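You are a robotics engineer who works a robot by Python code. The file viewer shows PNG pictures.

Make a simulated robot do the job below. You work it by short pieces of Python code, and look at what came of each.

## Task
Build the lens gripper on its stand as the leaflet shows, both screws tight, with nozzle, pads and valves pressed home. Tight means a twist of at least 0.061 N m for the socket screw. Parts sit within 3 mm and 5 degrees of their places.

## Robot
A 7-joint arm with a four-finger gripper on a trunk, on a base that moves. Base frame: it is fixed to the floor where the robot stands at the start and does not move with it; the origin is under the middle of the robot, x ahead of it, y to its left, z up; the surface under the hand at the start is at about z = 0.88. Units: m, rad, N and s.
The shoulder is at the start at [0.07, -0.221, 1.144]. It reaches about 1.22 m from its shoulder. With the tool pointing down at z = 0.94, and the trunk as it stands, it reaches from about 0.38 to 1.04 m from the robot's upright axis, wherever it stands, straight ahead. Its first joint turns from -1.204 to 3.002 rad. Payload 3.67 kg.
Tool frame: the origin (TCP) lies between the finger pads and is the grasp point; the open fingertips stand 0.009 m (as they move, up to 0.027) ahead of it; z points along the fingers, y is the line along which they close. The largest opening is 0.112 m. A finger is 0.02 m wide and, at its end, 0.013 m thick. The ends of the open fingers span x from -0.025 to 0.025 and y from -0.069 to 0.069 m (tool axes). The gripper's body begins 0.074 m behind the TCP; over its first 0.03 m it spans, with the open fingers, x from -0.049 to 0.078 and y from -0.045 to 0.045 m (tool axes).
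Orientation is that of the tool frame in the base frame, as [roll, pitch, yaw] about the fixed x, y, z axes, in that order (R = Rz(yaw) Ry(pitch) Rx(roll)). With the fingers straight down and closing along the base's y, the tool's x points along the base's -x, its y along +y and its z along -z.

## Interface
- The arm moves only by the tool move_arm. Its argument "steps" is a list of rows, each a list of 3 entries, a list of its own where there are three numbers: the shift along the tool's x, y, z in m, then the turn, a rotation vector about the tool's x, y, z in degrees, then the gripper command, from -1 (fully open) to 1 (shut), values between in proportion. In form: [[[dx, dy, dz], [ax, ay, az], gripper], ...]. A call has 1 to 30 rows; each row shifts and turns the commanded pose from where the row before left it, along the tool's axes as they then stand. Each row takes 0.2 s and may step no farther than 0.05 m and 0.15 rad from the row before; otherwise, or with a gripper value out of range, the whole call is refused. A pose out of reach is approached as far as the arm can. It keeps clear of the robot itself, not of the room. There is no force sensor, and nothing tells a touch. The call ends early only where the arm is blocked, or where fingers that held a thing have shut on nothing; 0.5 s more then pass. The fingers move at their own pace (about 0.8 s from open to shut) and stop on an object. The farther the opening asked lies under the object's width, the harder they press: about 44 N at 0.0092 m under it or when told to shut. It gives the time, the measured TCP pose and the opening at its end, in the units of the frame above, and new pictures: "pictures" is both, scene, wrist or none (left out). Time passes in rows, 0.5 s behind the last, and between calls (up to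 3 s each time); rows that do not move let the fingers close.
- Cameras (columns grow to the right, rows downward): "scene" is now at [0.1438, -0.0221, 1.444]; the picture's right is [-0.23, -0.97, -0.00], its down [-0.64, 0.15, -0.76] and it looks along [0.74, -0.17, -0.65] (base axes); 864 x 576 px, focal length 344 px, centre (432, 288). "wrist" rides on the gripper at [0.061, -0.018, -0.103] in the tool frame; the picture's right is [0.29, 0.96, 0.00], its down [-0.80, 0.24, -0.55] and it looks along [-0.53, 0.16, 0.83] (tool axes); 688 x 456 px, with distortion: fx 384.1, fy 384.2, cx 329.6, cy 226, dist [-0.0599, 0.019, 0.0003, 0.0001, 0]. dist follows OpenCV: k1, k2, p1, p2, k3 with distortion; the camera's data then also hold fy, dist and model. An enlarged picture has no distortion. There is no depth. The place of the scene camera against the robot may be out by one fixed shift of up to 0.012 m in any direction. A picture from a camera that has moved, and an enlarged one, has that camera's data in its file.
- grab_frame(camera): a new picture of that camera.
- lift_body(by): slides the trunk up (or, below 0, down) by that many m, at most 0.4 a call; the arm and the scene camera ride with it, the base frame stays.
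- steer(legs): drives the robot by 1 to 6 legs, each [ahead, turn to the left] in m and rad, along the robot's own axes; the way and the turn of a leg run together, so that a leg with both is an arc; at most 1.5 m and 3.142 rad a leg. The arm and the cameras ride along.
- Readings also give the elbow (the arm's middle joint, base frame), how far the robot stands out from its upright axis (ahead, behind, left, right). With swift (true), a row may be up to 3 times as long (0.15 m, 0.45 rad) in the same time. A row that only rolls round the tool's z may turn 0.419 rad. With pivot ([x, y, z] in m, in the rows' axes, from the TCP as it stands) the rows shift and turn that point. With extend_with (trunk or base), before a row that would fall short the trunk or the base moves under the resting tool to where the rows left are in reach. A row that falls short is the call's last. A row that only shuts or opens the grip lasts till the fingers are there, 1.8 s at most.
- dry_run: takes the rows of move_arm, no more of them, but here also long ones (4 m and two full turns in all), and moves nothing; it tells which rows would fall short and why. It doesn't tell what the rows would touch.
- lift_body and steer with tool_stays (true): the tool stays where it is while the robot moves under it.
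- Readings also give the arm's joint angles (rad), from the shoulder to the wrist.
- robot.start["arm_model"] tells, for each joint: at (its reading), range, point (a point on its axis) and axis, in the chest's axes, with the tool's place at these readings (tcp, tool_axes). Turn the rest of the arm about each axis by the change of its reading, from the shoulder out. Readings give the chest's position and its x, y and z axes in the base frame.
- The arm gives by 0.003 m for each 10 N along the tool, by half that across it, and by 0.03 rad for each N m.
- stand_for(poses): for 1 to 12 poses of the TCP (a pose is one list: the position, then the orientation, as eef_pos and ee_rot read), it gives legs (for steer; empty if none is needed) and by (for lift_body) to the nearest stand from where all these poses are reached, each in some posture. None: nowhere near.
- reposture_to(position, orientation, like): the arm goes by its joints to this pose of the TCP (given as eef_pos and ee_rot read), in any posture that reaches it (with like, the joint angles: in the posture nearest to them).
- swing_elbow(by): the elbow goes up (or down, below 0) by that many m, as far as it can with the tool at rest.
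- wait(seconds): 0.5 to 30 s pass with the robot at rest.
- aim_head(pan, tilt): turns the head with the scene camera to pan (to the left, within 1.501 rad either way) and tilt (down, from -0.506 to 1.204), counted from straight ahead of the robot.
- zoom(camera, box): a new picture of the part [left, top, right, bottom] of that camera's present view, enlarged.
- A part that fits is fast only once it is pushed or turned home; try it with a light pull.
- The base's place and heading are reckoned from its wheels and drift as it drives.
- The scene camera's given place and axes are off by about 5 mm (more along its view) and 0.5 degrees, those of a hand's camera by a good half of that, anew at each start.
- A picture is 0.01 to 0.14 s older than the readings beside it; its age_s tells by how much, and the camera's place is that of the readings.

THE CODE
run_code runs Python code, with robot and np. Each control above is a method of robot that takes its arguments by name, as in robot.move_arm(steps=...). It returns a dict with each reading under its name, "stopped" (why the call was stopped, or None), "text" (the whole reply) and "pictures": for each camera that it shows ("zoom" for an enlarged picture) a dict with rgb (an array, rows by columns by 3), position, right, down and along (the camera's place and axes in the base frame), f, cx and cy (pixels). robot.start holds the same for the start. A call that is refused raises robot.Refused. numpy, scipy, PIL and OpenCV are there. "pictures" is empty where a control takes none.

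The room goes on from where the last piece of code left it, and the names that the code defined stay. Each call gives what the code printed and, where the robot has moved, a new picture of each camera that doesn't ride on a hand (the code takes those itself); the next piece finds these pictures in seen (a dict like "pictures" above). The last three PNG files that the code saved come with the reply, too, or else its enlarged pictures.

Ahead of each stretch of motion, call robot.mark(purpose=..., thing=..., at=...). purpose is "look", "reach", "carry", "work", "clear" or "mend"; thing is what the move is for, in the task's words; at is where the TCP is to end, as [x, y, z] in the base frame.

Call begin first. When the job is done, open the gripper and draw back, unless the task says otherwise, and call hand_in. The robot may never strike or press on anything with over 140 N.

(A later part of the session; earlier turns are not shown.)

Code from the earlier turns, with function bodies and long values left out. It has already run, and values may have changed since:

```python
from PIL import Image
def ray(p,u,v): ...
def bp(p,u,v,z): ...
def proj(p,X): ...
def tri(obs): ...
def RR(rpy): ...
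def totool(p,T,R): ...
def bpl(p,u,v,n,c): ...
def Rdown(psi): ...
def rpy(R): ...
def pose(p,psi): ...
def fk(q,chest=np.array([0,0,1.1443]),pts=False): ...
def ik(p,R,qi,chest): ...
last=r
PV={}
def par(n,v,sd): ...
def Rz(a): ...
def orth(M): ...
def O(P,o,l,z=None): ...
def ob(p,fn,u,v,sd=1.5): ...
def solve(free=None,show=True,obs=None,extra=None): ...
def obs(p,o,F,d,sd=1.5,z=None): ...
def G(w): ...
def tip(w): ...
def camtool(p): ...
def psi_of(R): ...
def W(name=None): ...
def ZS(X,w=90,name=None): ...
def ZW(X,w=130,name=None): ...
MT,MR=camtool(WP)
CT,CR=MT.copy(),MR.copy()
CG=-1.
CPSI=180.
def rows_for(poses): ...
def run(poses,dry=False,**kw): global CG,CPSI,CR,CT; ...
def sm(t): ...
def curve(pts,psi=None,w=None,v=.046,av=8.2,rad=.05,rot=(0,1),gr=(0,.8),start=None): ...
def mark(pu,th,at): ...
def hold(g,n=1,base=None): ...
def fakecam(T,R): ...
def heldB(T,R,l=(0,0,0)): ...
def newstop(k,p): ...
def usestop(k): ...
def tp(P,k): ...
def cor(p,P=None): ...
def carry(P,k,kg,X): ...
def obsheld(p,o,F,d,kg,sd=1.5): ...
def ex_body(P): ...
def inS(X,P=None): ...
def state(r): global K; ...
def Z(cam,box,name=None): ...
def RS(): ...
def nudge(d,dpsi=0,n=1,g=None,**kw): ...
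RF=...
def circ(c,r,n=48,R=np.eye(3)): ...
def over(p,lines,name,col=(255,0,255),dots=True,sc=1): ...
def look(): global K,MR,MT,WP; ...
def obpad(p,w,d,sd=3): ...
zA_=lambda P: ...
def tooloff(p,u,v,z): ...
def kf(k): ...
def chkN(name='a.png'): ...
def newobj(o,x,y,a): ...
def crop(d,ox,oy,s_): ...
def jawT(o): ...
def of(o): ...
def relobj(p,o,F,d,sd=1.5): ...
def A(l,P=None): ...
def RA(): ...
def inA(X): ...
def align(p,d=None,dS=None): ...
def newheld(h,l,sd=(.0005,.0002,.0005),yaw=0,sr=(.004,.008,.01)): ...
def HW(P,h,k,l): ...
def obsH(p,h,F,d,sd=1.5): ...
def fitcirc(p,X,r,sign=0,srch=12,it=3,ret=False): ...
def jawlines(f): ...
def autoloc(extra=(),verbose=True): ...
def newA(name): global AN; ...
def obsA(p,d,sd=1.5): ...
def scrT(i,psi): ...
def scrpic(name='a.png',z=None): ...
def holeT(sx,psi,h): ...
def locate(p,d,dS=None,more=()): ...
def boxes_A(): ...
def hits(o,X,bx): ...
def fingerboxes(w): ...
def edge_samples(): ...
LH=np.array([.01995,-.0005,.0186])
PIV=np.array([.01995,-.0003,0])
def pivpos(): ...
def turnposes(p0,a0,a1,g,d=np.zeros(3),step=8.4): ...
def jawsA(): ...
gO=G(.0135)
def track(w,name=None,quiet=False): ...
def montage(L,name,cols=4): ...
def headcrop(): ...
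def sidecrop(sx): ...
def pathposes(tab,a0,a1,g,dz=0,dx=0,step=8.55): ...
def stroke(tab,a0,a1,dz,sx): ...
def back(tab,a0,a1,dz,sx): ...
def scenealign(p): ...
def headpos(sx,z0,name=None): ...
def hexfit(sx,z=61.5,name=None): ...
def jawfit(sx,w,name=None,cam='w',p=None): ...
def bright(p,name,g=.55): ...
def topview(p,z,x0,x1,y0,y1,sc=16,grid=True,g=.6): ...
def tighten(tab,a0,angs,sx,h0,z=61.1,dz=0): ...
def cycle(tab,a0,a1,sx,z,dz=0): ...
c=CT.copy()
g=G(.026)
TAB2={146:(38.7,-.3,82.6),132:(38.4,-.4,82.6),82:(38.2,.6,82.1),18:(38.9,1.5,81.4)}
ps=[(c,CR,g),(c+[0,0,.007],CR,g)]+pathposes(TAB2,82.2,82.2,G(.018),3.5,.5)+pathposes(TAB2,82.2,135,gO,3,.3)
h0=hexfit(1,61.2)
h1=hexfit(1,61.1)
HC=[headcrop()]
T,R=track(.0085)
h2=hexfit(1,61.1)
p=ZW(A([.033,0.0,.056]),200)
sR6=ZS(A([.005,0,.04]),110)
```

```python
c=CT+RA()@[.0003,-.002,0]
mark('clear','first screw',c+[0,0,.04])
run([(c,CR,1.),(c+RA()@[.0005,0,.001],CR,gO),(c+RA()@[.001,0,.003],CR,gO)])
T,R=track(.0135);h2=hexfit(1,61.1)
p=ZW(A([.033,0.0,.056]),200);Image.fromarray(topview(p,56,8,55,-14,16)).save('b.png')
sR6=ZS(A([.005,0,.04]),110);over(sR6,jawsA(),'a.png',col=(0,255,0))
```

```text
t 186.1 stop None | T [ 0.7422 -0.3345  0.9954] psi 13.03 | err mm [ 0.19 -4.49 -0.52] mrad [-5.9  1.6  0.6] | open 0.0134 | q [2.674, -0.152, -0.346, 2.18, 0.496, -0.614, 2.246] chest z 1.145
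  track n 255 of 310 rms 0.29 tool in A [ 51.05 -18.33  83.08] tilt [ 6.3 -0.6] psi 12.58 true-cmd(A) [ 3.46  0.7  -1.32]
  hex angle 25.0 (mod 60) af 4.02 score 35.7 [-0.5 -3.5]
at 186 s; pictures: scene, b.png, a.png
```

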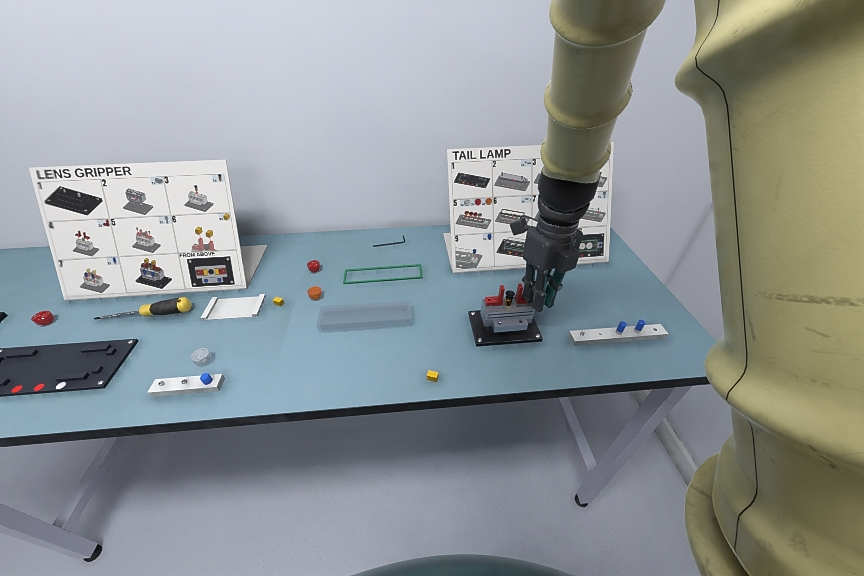

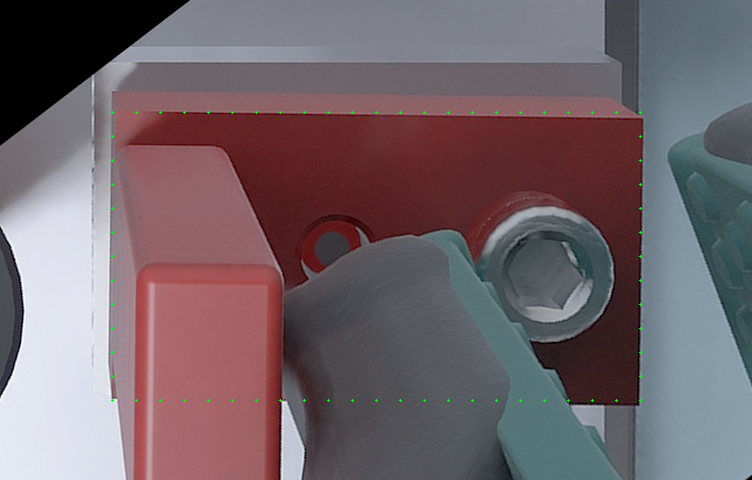

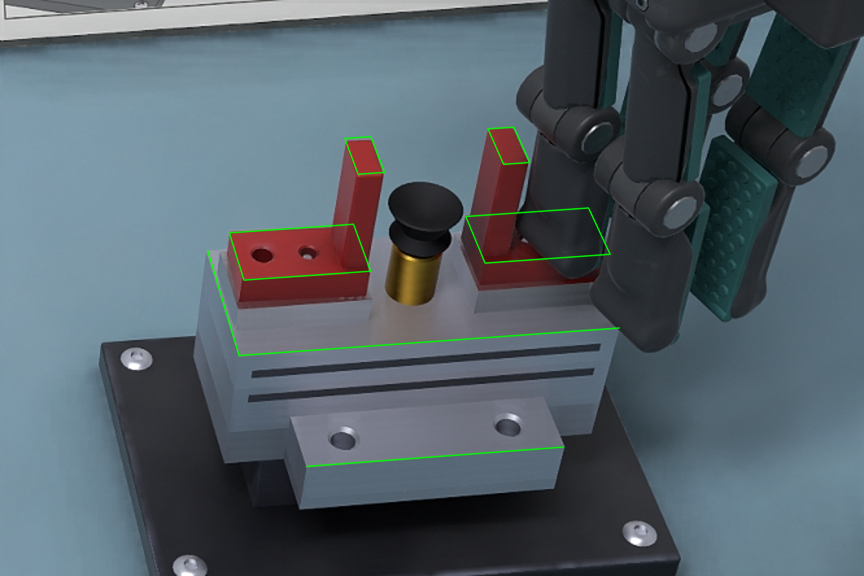

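```python
mark('work','first screw',holeT(1,50,0))
TAB3={13:(38.4,-.2,82.0),50:(38.2,.3,82.2),90:(38.2,.4,82.4)}
run(pathposes(TAB3,13,90,gO,1.8)+pathposes(TAB3,90,90,gO,.6))
T,R=track(.0135);e=inA(T+R@PIV)*1e3;print(e);h0=hexfit(1,61.1)
def shifted(tab,d): return {k:tuple(np.array(v)+d) for k,v in tab.items()}
TAB4=shifted(TAB3,np.clip(np.array([40.3,0,81.1])-e,-2,2)+[0,0,.6]);print(TAB4)
run(pathposes(TAB4,90,90,gO)+pathposes(TAB4,90,90,1.)*2+pathposes(TAB4,90,50,1.,step=6))
T,R=track(.0085);print(inA(T+R@PIV)*1e3);h1=hexfit(1,61.1)
p=ZW(A([.033,0.0,.056]),200);Image.fromarray(topview(p,56,8,55,-14,16)).save('b.png')
sR6=ZS(A([.005,0,.04]),110);over(sR6,jawsA(),'a.png',col=(0,255,0))
```

```text
t 188.7 stop None | T [ 0.7629 -0.3474  0.9927] psi 90.13 | err mm [ 0.07 -4.12 -1.83] mrad [-2.4  4.3  2.3] | open 0.0134 | q [2.714, 0.129, -0.188, 2.124, -0.073, -0.581, 1.405] chest z 1.1447
  track n 204 of 220 rms 0.32 tool in A [61.74  4.76 81.67] tilt [ 1.7 -3.7] psi 90.02 true-cmd(A) [ 3.82  1.33 -1.33]
[42.0218  1.7182 81.6453]
  hex angle 23.5 (mod 60) af 4.02 score 39.0 [ 0.  -4.5]
{13: (np.float64(36.67823676507221), np.float64(-1.9181616882985226), np.float64(82.05467556610816)), 50: (np.float64(36.47823676507221), np.float64(-1.4181616882985226), np.float64(82.25467556610816)), 90: (np.float64(36.47823676507221), np.float64(-1.3181616882985225), np.float64(82.45467556610816))}
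t 191.2 stop None | T [ 0.7493 -0.3406  0.9938] psi 49.98 | err mm [ 0.97 -3.72  0.06] mrad [ 0.9  2.4 -0.3] | open 0.008 | q [2.704, -0.007, -0.269, 2.162, 0.225, -0.572, 1.836] chest z 1.1447
  track n 185 of 226 rms 0.20 tool in A [57.53 -9.73 81.54] tilt [ 0.2 -0.6] psi 50.73 true-cmd(A) [ 3.99  2.05 -0.72]
[40.3416  0.4097 81.5276]
  hex angle 15.5 (mod 60) af 4.02 score 34.9 [-1.  -4.5]
at 191 s; pictures: scene, b.png, a.png
```

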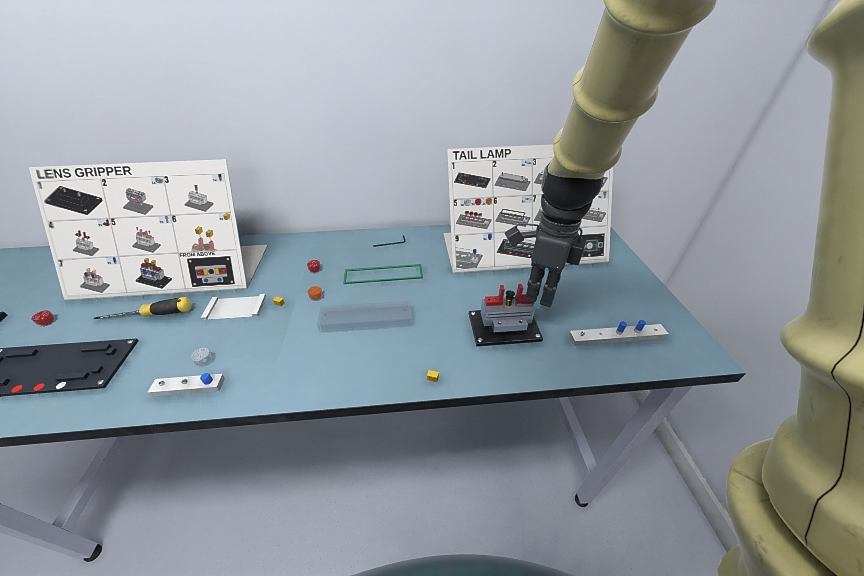

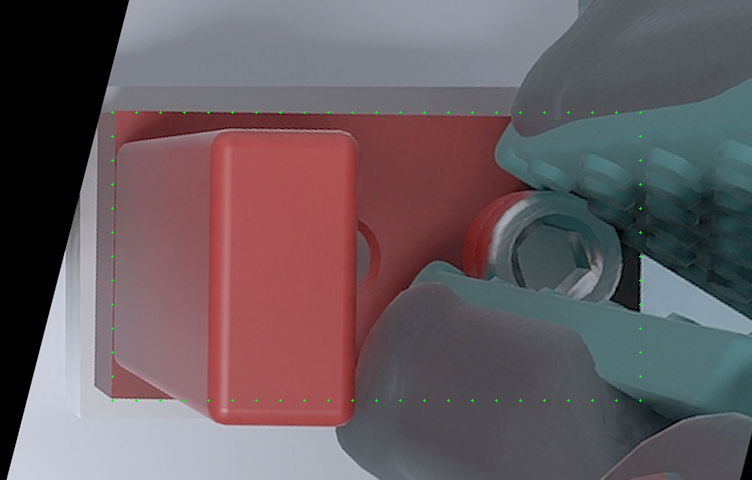

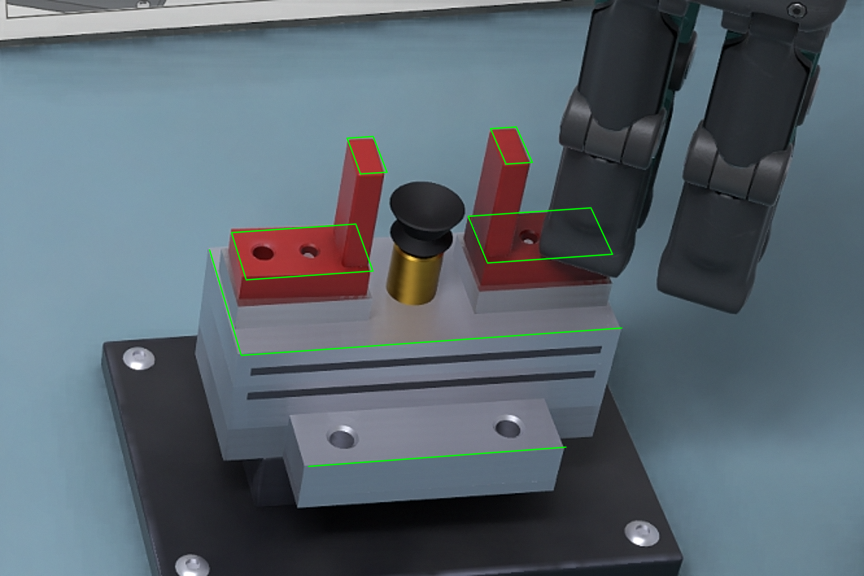

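```python
def rebase(T,f=1.):
    global CT
    CT=CT+(T-CT)*f
c=CT+RA()@[.001,0,0];g=G(.016)
mark('clear','first screw',c+[0,0,.04])
run([(CT+[0,0,.001],CR,gO),(c+[0,0,.004],CR,gO),(c+[0,0,.012],CR,gO)])
T,R=track(.0135);rebase(T)
TS=scrT(0,188);mark('reach','second screw',TS)
ps=curve([CT+RA()@[.02,0,.025],TS+[0,0,.09],TS+[0,0,.018]],188,w=.018,rot=(0.12,.9),rad=.03)
run(ps+hold(G(.018),2,ps))
X=O(PV,'R',RF['i0'](PV))
W('a.png');wR1=ZW(X,150,'b.png')
print(proj(cor(wR1),X),fitcirc(wR1,X,.0029,0,srch=40))
```

```text
t 192.2 stop None | T [ 0.7489 -0.342   1.0031] psi 49.96 | err mm [ 0.69 -4.17 -2.67] mrad [ 1.3  2.4 -0.7] | open 0.0134 | q [2.721, -0.012, -0.274, 2.159, 0.225, -0.593, 1.834] chest z 1.1448
  track n 190 of 226 rms 0.22 tool in A [ 58.74 -10.67  91.93] tilt [-0.9 -1. ] psi 50.57 true-cmd(A) [ 4.2   1.1  -2.33]
t 196.7 stop None | T [ 0.7162 -0.4244  0.94  ] psi 187.96 | err mm [-0.28  0.32  0.74] mrad [ 2.6  4.3 -0.8] | open 0.0168 | q [2.766, 0.581, -0.14, 2.185, -0.866, -0.641, 0.239] chest z 1.1453
[[341.097  228.5977]] (array([350.3519, 227.2648]), np.float64(1.0007927034176178), 0.5444444444444444)
at 197 s; pictures: scene, a.png, b.png
```

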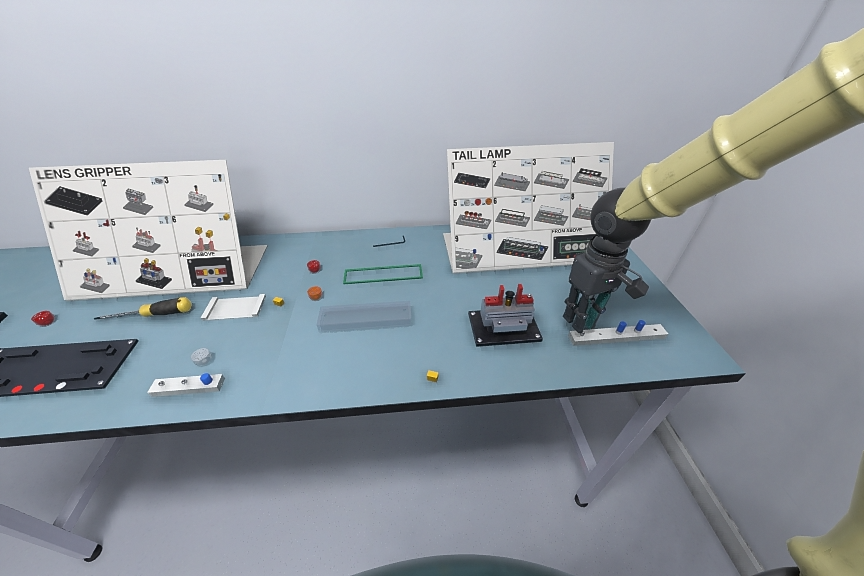

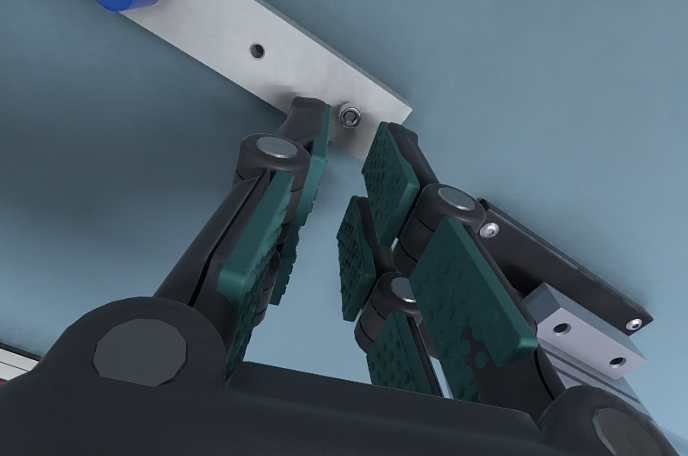

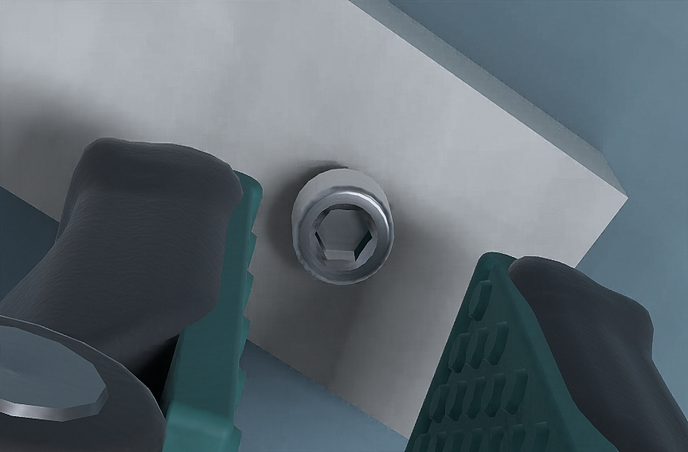

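```python
l=tooloff(wR1,344.5,234,PV['tz']+PV['iH0']);print(l*1e3)
d=MR@(l-np.array([.02,-.0003,.0192]))
c=CT+d
run([(c+[0,0,h],CR,G(w)) for h,w in((.009,.018),(.002,.014),(0,.014),(0,.014))])
wR2=scrpic();sR2=ZS(X+[0,0,.005],55,'b.png')
```

```text
[19.284  -0.0814 37.214 ]
t 197.6 stop None | T [ 0.7152 -0.4241  0.9228] psi 187.87 | err mm [-1.88  0.25  1.53] mrad [ 0.4  3.6 -2.3] | open 0.0134 | q [2.728, 0.572, -0.141, 2.187, -0.88, -0.6, 0.251] chest z 1.1453
at 198 s; pictures: scene, a.png, b.png
```

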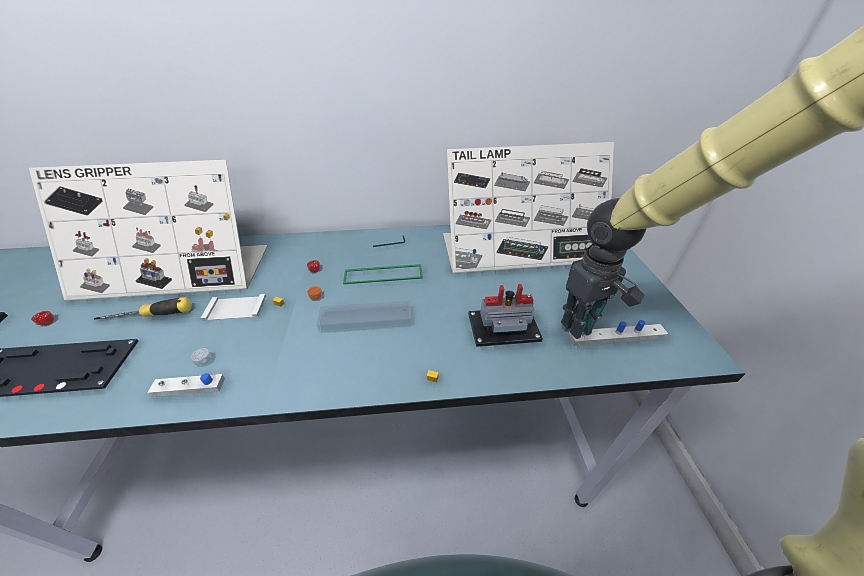

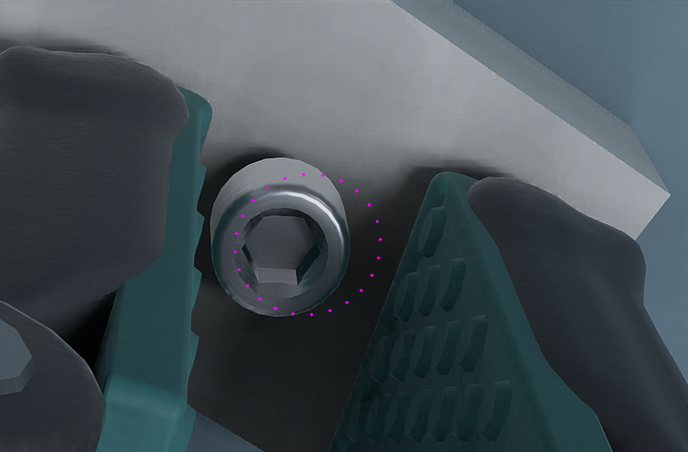

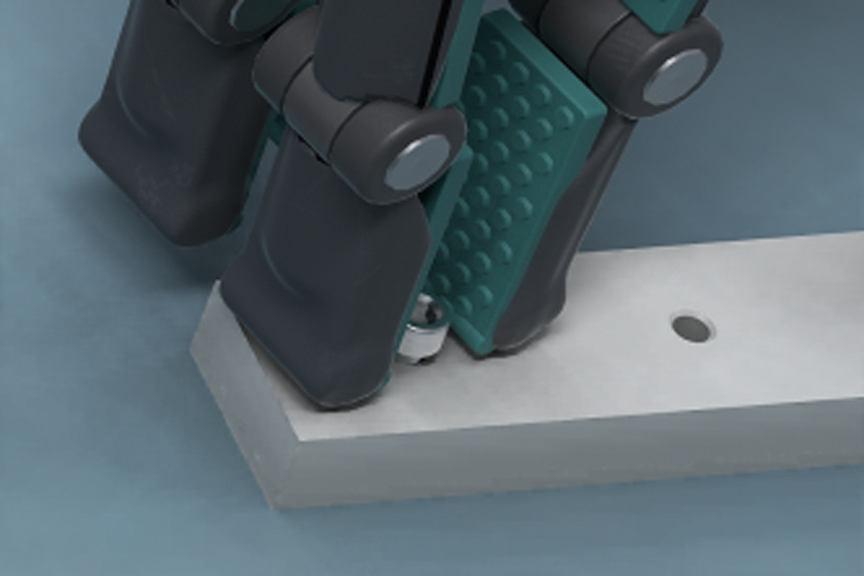

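```python
l=tooloff(wR2,281,251,PV['tz']+PV['iH0']);print(l*1e3)
d=MR@(l-np.array([.02,-.0003,.0195]))*.9
run([(CT+d,CR,CG),(CT+d,CR,CG),(CT+d,CR,1.)])
wR3=scrpic('c.png')
if .006<last['opening']<.0095:
    TP=holeT(-1,324,.006);mark('carry','second screw',TP)
    ps=[(CT+[0,0,h],CR,CG) for h in(.005,.011,.02)]
    ps+=curve([ps[-1][0]+[0,0,.115],TP+[0,0,.068],TP+[0,0,.013]],324,start=(ps[-1][0],CPSI,CG),rad=.018,v=.04,rot=(.05,.82))
    run(ps+hold(1,2,ps))
    T,R=track(.0085,'c.png')
    wR4=scrpic();sR4=ZS(A([-.035,0,.065]),55,'b.png')
```

```text
[18.6927 -1.1215 19.9811]
t 198.5 stop None | T [ 0.7179 -0.4233  0.9225] psi 188.00 | err mm [-0.51  1.64  1.62] mrad [ 2.2  3.6 -0. ] | open 0.0082 | q [2.724, 0.574, -0.14, 2.183, -0.878, -0.602, 0.25] chest z 1.1453
t 203.8 stop None | T [ 0.7562 -0.2341  1.0123] psi 324.24 | err mm [-0.53 -0.83  2.38] mrad [0.7 1.  4.3] | open 0.0082 | q [2.608, 0.658, 0.464, 2.171, -1.011, -0.967, -1.632] chest z 1.1449
  track n 368 of 408 rms 0.17 tool in A [-50.43 -19.14 101.27] tilt [-0.3 -1.9] psi 324.80 true-cmd(A) [-0.18 -1.4   2.87]
at 204 s; pictures: scene, c.png, a.png, b.png
```

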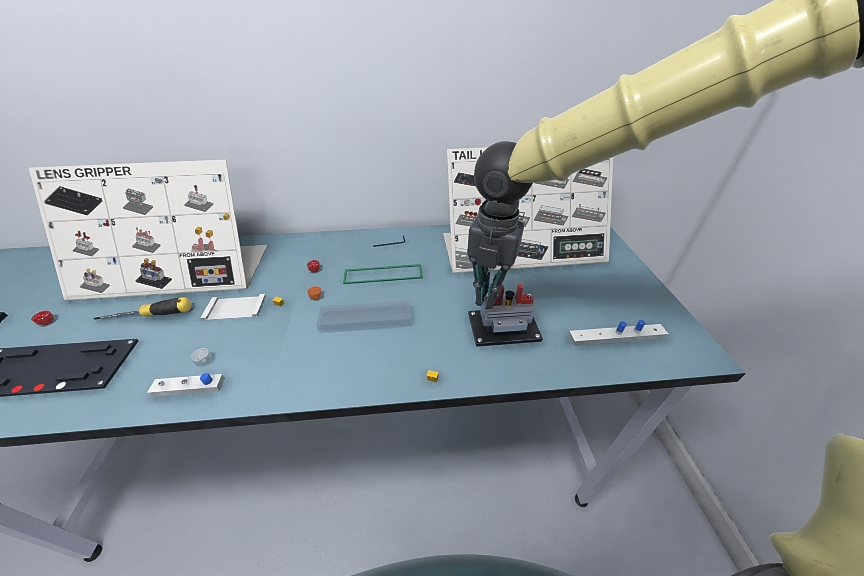

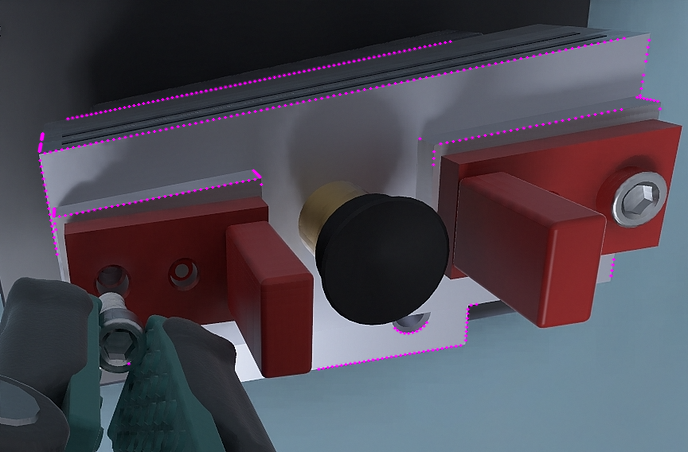

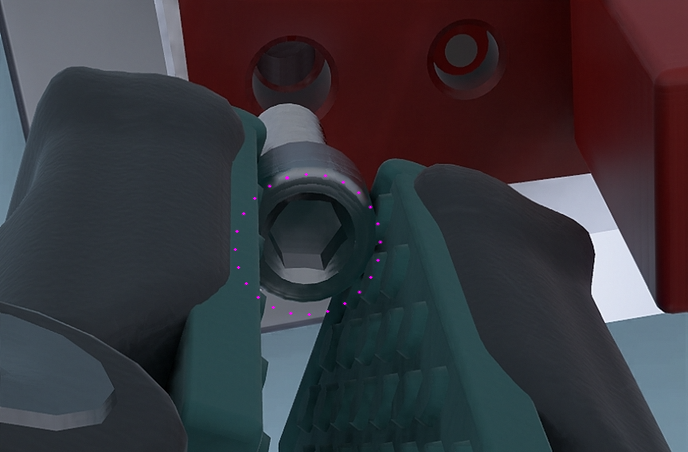

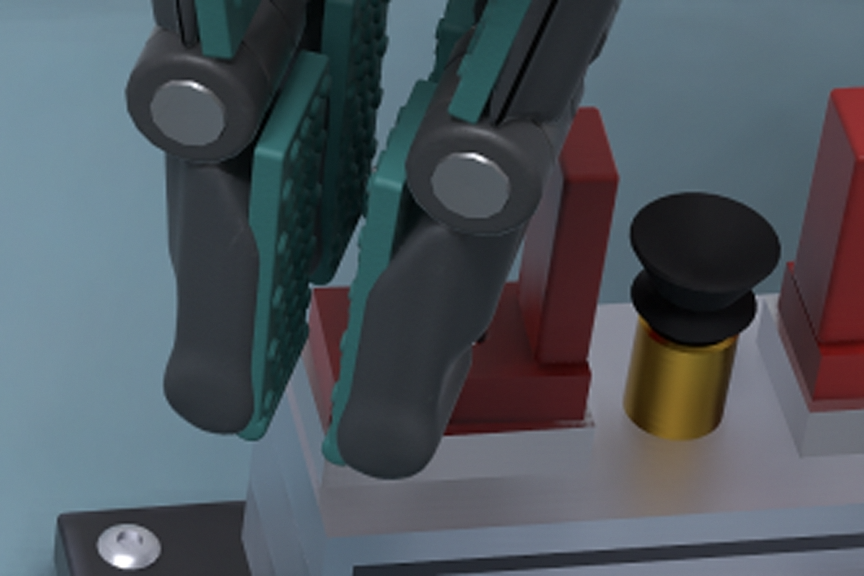

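```python
def intool(p,u,v,z):
    T,R=tp(PV,p['k']);o,d=ray(cor(p),u,v);o=R.T@(o-T);d=R.T@d;return o+d*(z-o[2])/d[2]
lh=intool(wR4,308,234,.0196);lt=intool(wR4,288,142,.0374);ho=inA(bp(cor(wR4),291,82,A([0,0,.056])[2]))
print(lh*1e3,lt*1e3,ho*1e3,inA(T+R@lh)*1e3,inA(T+R@lt)*1e3)
e=ho-inA(T+R@lt);c=CT+RA()@[e[0],e[1],e[2]+.003]
run([(c,CR,CG)]*2)
T,R=track(.0085);print(inA(T+R@lh)*1e3,inA(T+R@lt)*1e3)
wR4=Z('wrist',[300,90,420,170]);bright(wR4,'a.png')
p=ZW(A([-.033,0.0,.056]),200);Image.fromarray(topview(p,56,-55,-8,-15,15)).save('b.png')
```

```text
[20.2717  0.0122 19.6   ] [20.1005 -0.4164 37.4   ] [-40.8159   0.434   56.    ] [-41.1202  -1.1713  81.6282] [-41.5849  -1.1609  63.8283]
t 204.5 stop None | T [ 0.7551 -0.235   1.0079] psi 324.22 | err mm [-3.11 -0.75  2.81] mrad [0.4 1.2 3.9] | open 0.0082 | q [2.601, 0.656, 0.459, 2.171, -1.018, -0.96, -1.632] chest z 1.1449
  track n 324 of 392 rms 0.16 tool in A [-48.97 -18.11  95.93] tilt [-0.3 -3.1] psi 324.76 true-cmd(A) [ 0.51 -1.97  2.36]
[-39.6506  -0.1698  76.2693] [-40.1161  -0.1794  58.4695]
at 205 s; pictures: scene, a.png, b.png
```

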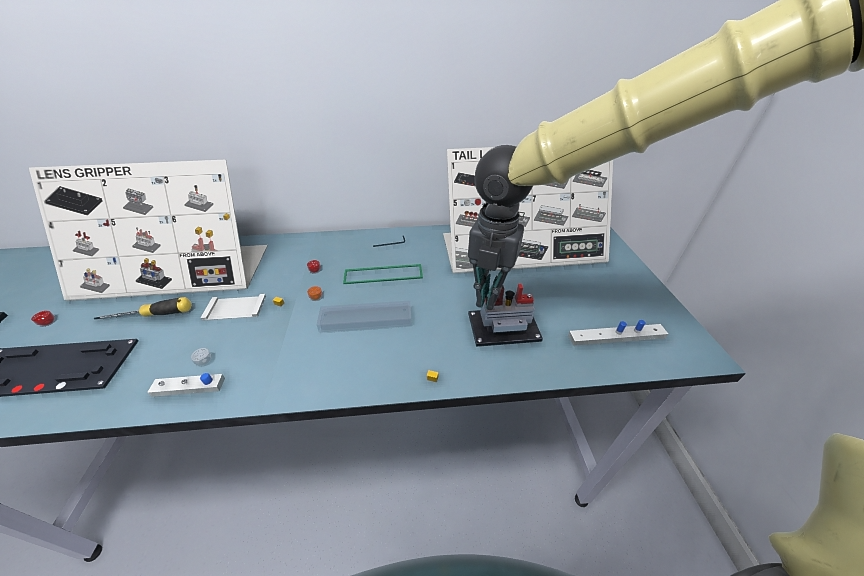

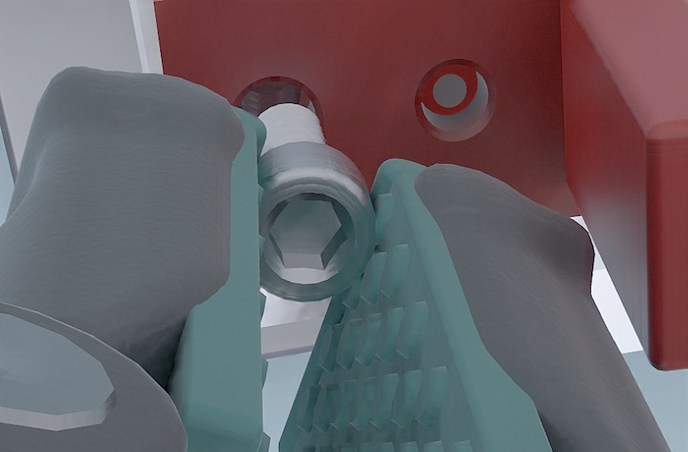

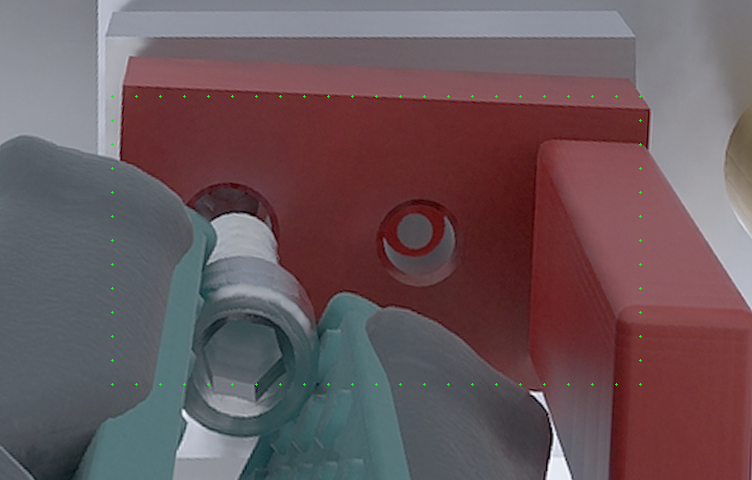

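```python
c=CT.copy()
run([(c+RA()@np.array(d)*1e-3,CR,CG) for d in([-.7,.5,-.7],[-.7,.5,-2.5],[-.8,.45,-6],[-1.1,.3,-10],[-1.2,.25,-13])])
T,R=track(.0085);print(inA(T+R@lh)*1e3,inA(T+R@lt)*1e3)
wR4=Z('wrist',[300,90,420,170]);bright(wR4,'a.png')
p=ZW(A([-.033,0.0,.056]),200);Image.fromarray(topview(p,56,-55,-8,-15,15)).save('b.png')
```

```text
t 205.9 stop None | T [ 0.7583 -0.2324  0.9962] psi 324.23 | err mm [-0.29  0.69  4.12] mrad [-3.4 -4.   4. ] | open 0.0082 | q [2.578, 0.651, 0.457, 2.173, -1.044, -0.941, -1.614] chest z 1.1451
  track n 405 of 435 rms 0.18 tool in A [-50.81 -16.75  84.64] tilt [4.4 2. ] psi 324.83 true-cmd(A) [-0.13 -0.86  4.07]
[-41.4161   1.3019  65.1144] [-41.7979   1.3826  47.3127]
at 206 s; pictures: scene, a.png, b.png
```

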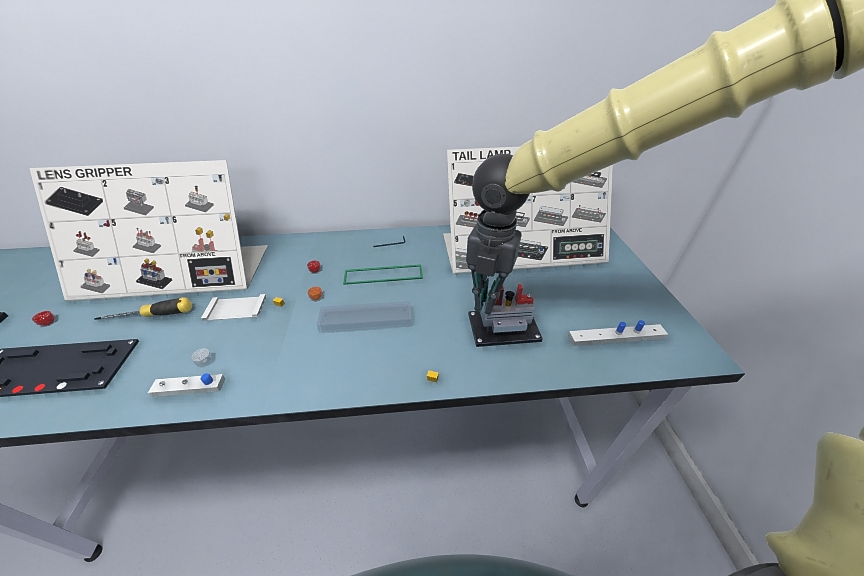

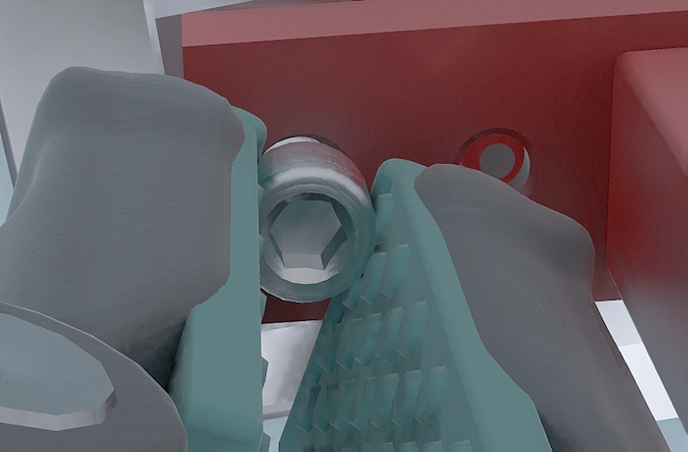

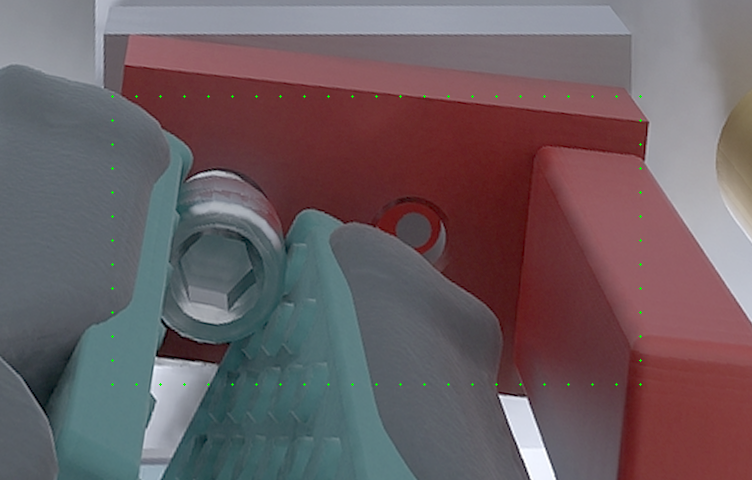

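```python
c=CT+RA()@[.0006,-.0013,0]
run([(c+[0,0,.0008],CR,CG),(c,CR,CG),(c,CR,CG)])
T,R=track(.0085);print(inA(T+R@lh)*1e3,inA(T+R@lt)*1e3)
wR4=Z('wrist',[300,90,420,170]);bright(wR4,'a.png')
p=ZW(A([-.033,0.0,.056]),200);Image.fromarray(topview(p,56,-55,-8,-15,15)).save('b.png')
```

```text
t 206.6 stop None | T [ 0.7579 -0.2335  0.9979] psi 324.27 | err mm [ 0.7  -0.04  5.81] mrad [-1.4 -8.2  4.8] | open 0.0082 | q [2.58, 0.651, 0.456, 2.175, -1.047, -0.937, -1.611] chest z 1.1448
  track n 400 of 438 rms 0.18 tool in A [-50.7  -16.89  84.66] tilt [2.3 5.8] psi 324.85 true-cmd(A) [-0.62  0.3   4.09]
[-41.3551   1.2343  65.1898] [-41.7735   1.3819  47.3893]
at 207 s; pictures: scene, a.png, b.png
```

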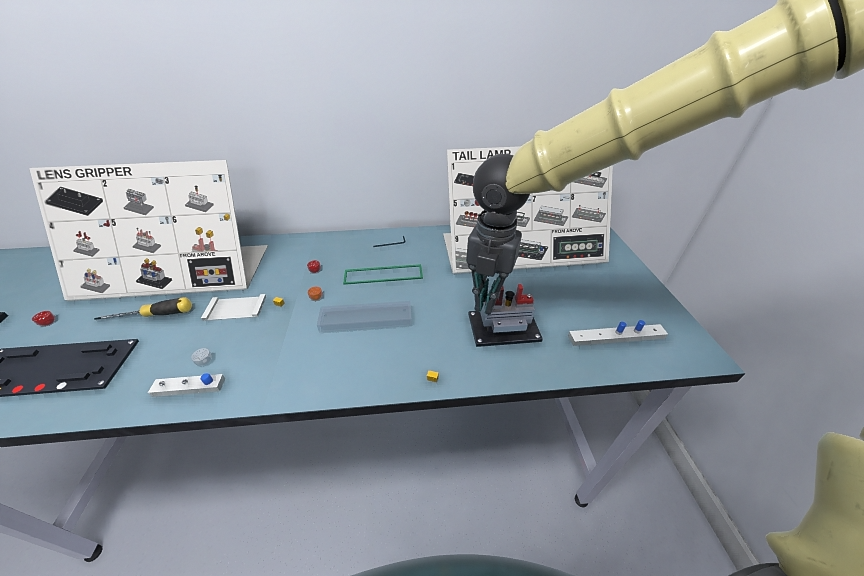

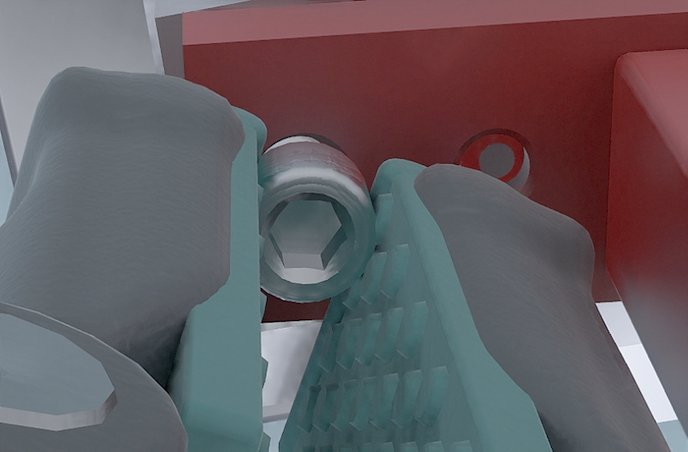

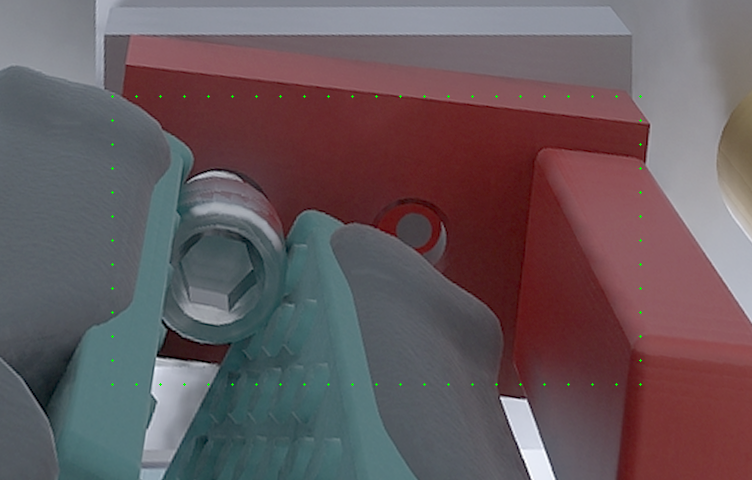

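```python
c=CT+[0,0,.003]
run([(c,CR,CG)]*2)
T,R=track(.0085);print(inA(T+R@lh)*1e3,inA(T+R@lt)*1e3)
p=ZW(A([-.033,0.0,.056]),200);Image.fromarray(topview(p,56,-55,-8,-15,15)).save('b.png')
```

```text
t 207.1 stop None | T [ 0.7558 -0.2335  0.9963] psi 324.17 | err mm [-1.44  0.    1.25] mrad [-2.1 -0.7  3. ] | open 0.0082 | q [2.58, 0.651, 0.457, 2.176, -1.04, -0.941, -1.613] chest z 1.1446
  track n 353 of 388 rms 0.17 tool in A [-50.9  -18.28  84.64] tilt [ 2.6 -0.2] psi 324.71 true-cmd(A) [-0.82 -1.09  1.07]
[-41.5109  -0.2941  65.0571] [-41.9243  -0.2528  47.256 ]
at 207 s; pictures: scene, b.png
```

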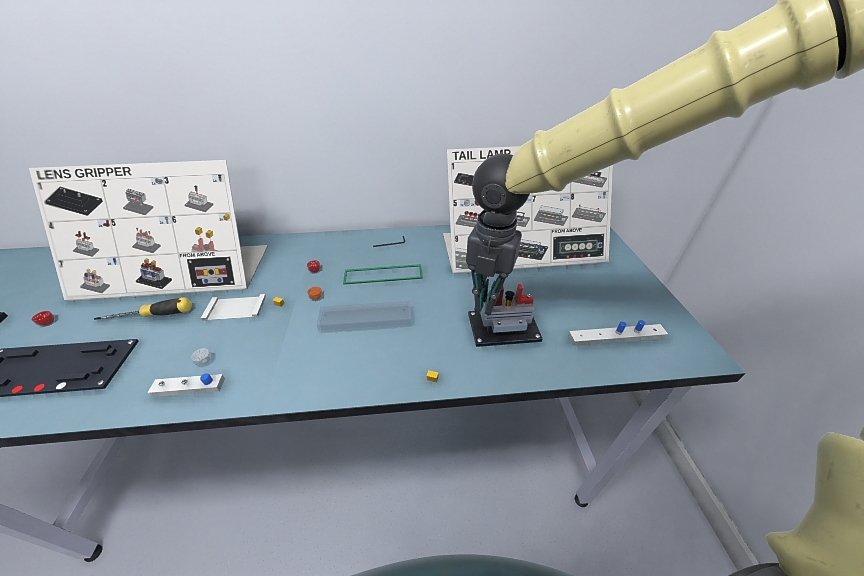

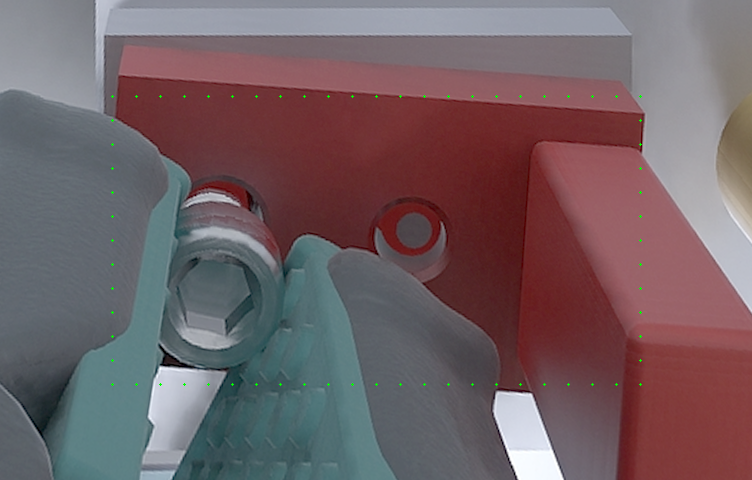

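```python
c=CT+RA()@[.0009,.0001,0]
run([(c,CR,CG),(c+[0,0,-.001],CR,CG),(c+[0,0,-.003],CR,CG)])
T,R=track(.0085);print(inA(T+R@lh)*1e3,inA(T+R@lt)*1e3)
wR4=Z('wrist',[300,90,420,170]);bright(wR4,'a.png')
p=ZW(A([-.033,0.0,.056]),200);Image.fromarray(topview(p,56,-55,-8,-15,15)).save('b.png')
```

```text
t 208.0 stop None | T [ 0.756  -0.2325  0.9941] psi 324.28 | err mm [-1.22  1.88  2.08] mrad [-0.3  0.9  4.9] | open 0.0082 | q [2.576, 0.653, 0.456, 2.175, -1.042, -0.937, -1.614] chest z 1.1449
  track n 354 of 386 rms 0.16 tool in A [-50.18 -18.42  82.04] tilt [ 2.5 -3.2] psi 324.85 true-cmd(A) [-1.   -1.33  1.47]
[-40.8368  -0.4643  62.4037] [-41.2525  -0.4769  44.6026]
at 208 s; pictures: scene, a.png, b.png
```

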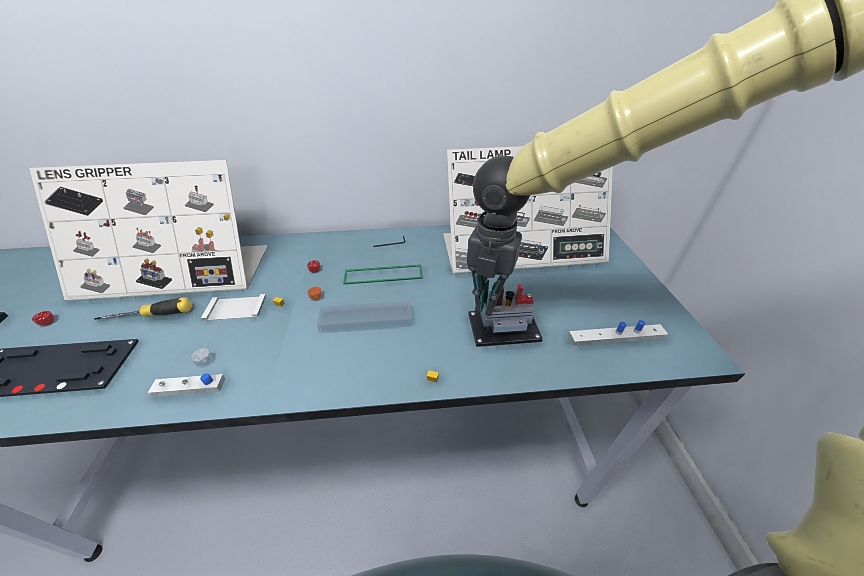

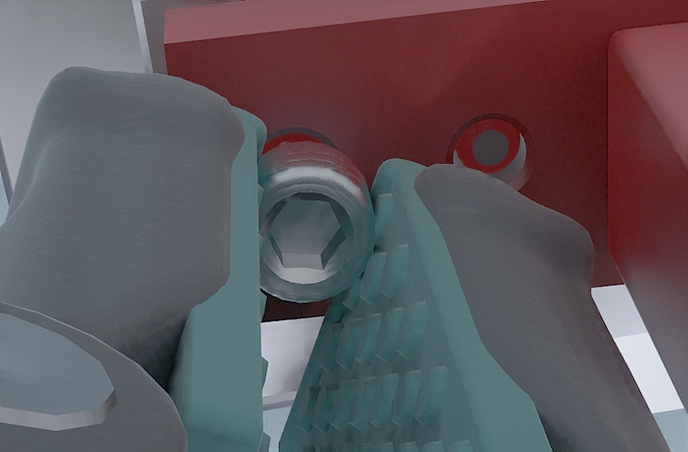

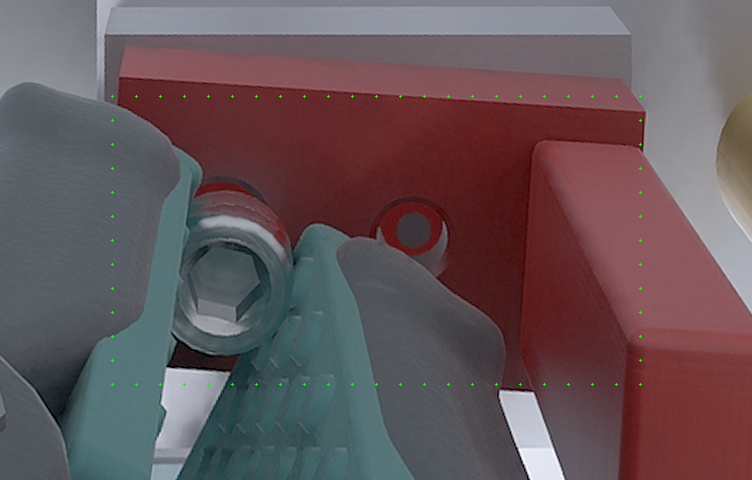

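```python
mark('work','second screw',holeT(-1,200,0))
p0=inA(pivpos())*1e3;print(p0)
TABL={324:tuple(p0+[0,.4,-.7]),262:tuple(p0+[-.3,.9,-.7]),200:tuple(p0+[-.4,.4,-.7])}
run(pathposes(TABL,324,324,1.)+pathposes(TABL,324,262,1.))
T,R=track(.0085);print(inA(T+R@PIV)*1e3);hexfit(-1,63.8);HC=[headcrop()]
sR6=ZS(A([-.005,0,.04]),110);over(sR6,jawsA(),'c.png',col=(0,255,0))
run(pathposes(TABL,262,200,1.))
T,R=track(.0085);print(inA(T+R@PIV)*1e3);hexfit(-1,63.8);HC.append(headcrop())
sR6=ZS(A([-.005,0,.04]),110);over(sR6,jawsA(),'a.png',col=(0,255,0))
p=ZW(A([-.033,0.0,.056]),200);Image.fromarray(topview(p,56,-55,-8,-15,15)).save('b.png')
```

```text
[-40.0428   0.648   80.5714]
t 210.2 stop None | T [ 0.7752 -0.2238  0.9928] psi 261.73 | err mm [-1.71  2.09  1.39] mrad [-4.8  6.3 -4.7] | open 0.0082 | q [2.632, 0.435, 0.3, 2.126, -0.796, -0.771, -0.721] chest z 1.1437
  track n 195 of 222 rms 0.30 tool in A [-61.66  -0.37  81.76] tilt [ 3.  -5.8] psi 262.52 true-cmd(A) [-1.37 -1.66  1.89]
[-41.7157   0.0724  81.8178]
  hex angle 15.5 (mod 60) af 4.02 score 38.9 [ 0. -2.]
t 212.2 stop None | T [ 0.792  -0.2374  0.994 ] psi 200.03 | err mm [-0.6   1.07  2.59] mrad [1.4 2.  0.5] | open 0.0082 | q [2.669, 0.229, 0.12, 2.089, -0.438, -0.642, 0.014] chest z 1.1433
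  track n 275 of 295 rms 0.39 tool in A [-51.01  18.11  81.63] tilt [-2.3 -3.4] psi 200.36 true-cmd(A) [-0.97 -0.43  1.76]
[-41.3049   0.6758  81.6651]
  hex angle 12.5 (mod 60) af 4.10 score 36.8 [-1.  -2.5]
at 212 s; pictures: scene, c.png, a.png, b.png
```

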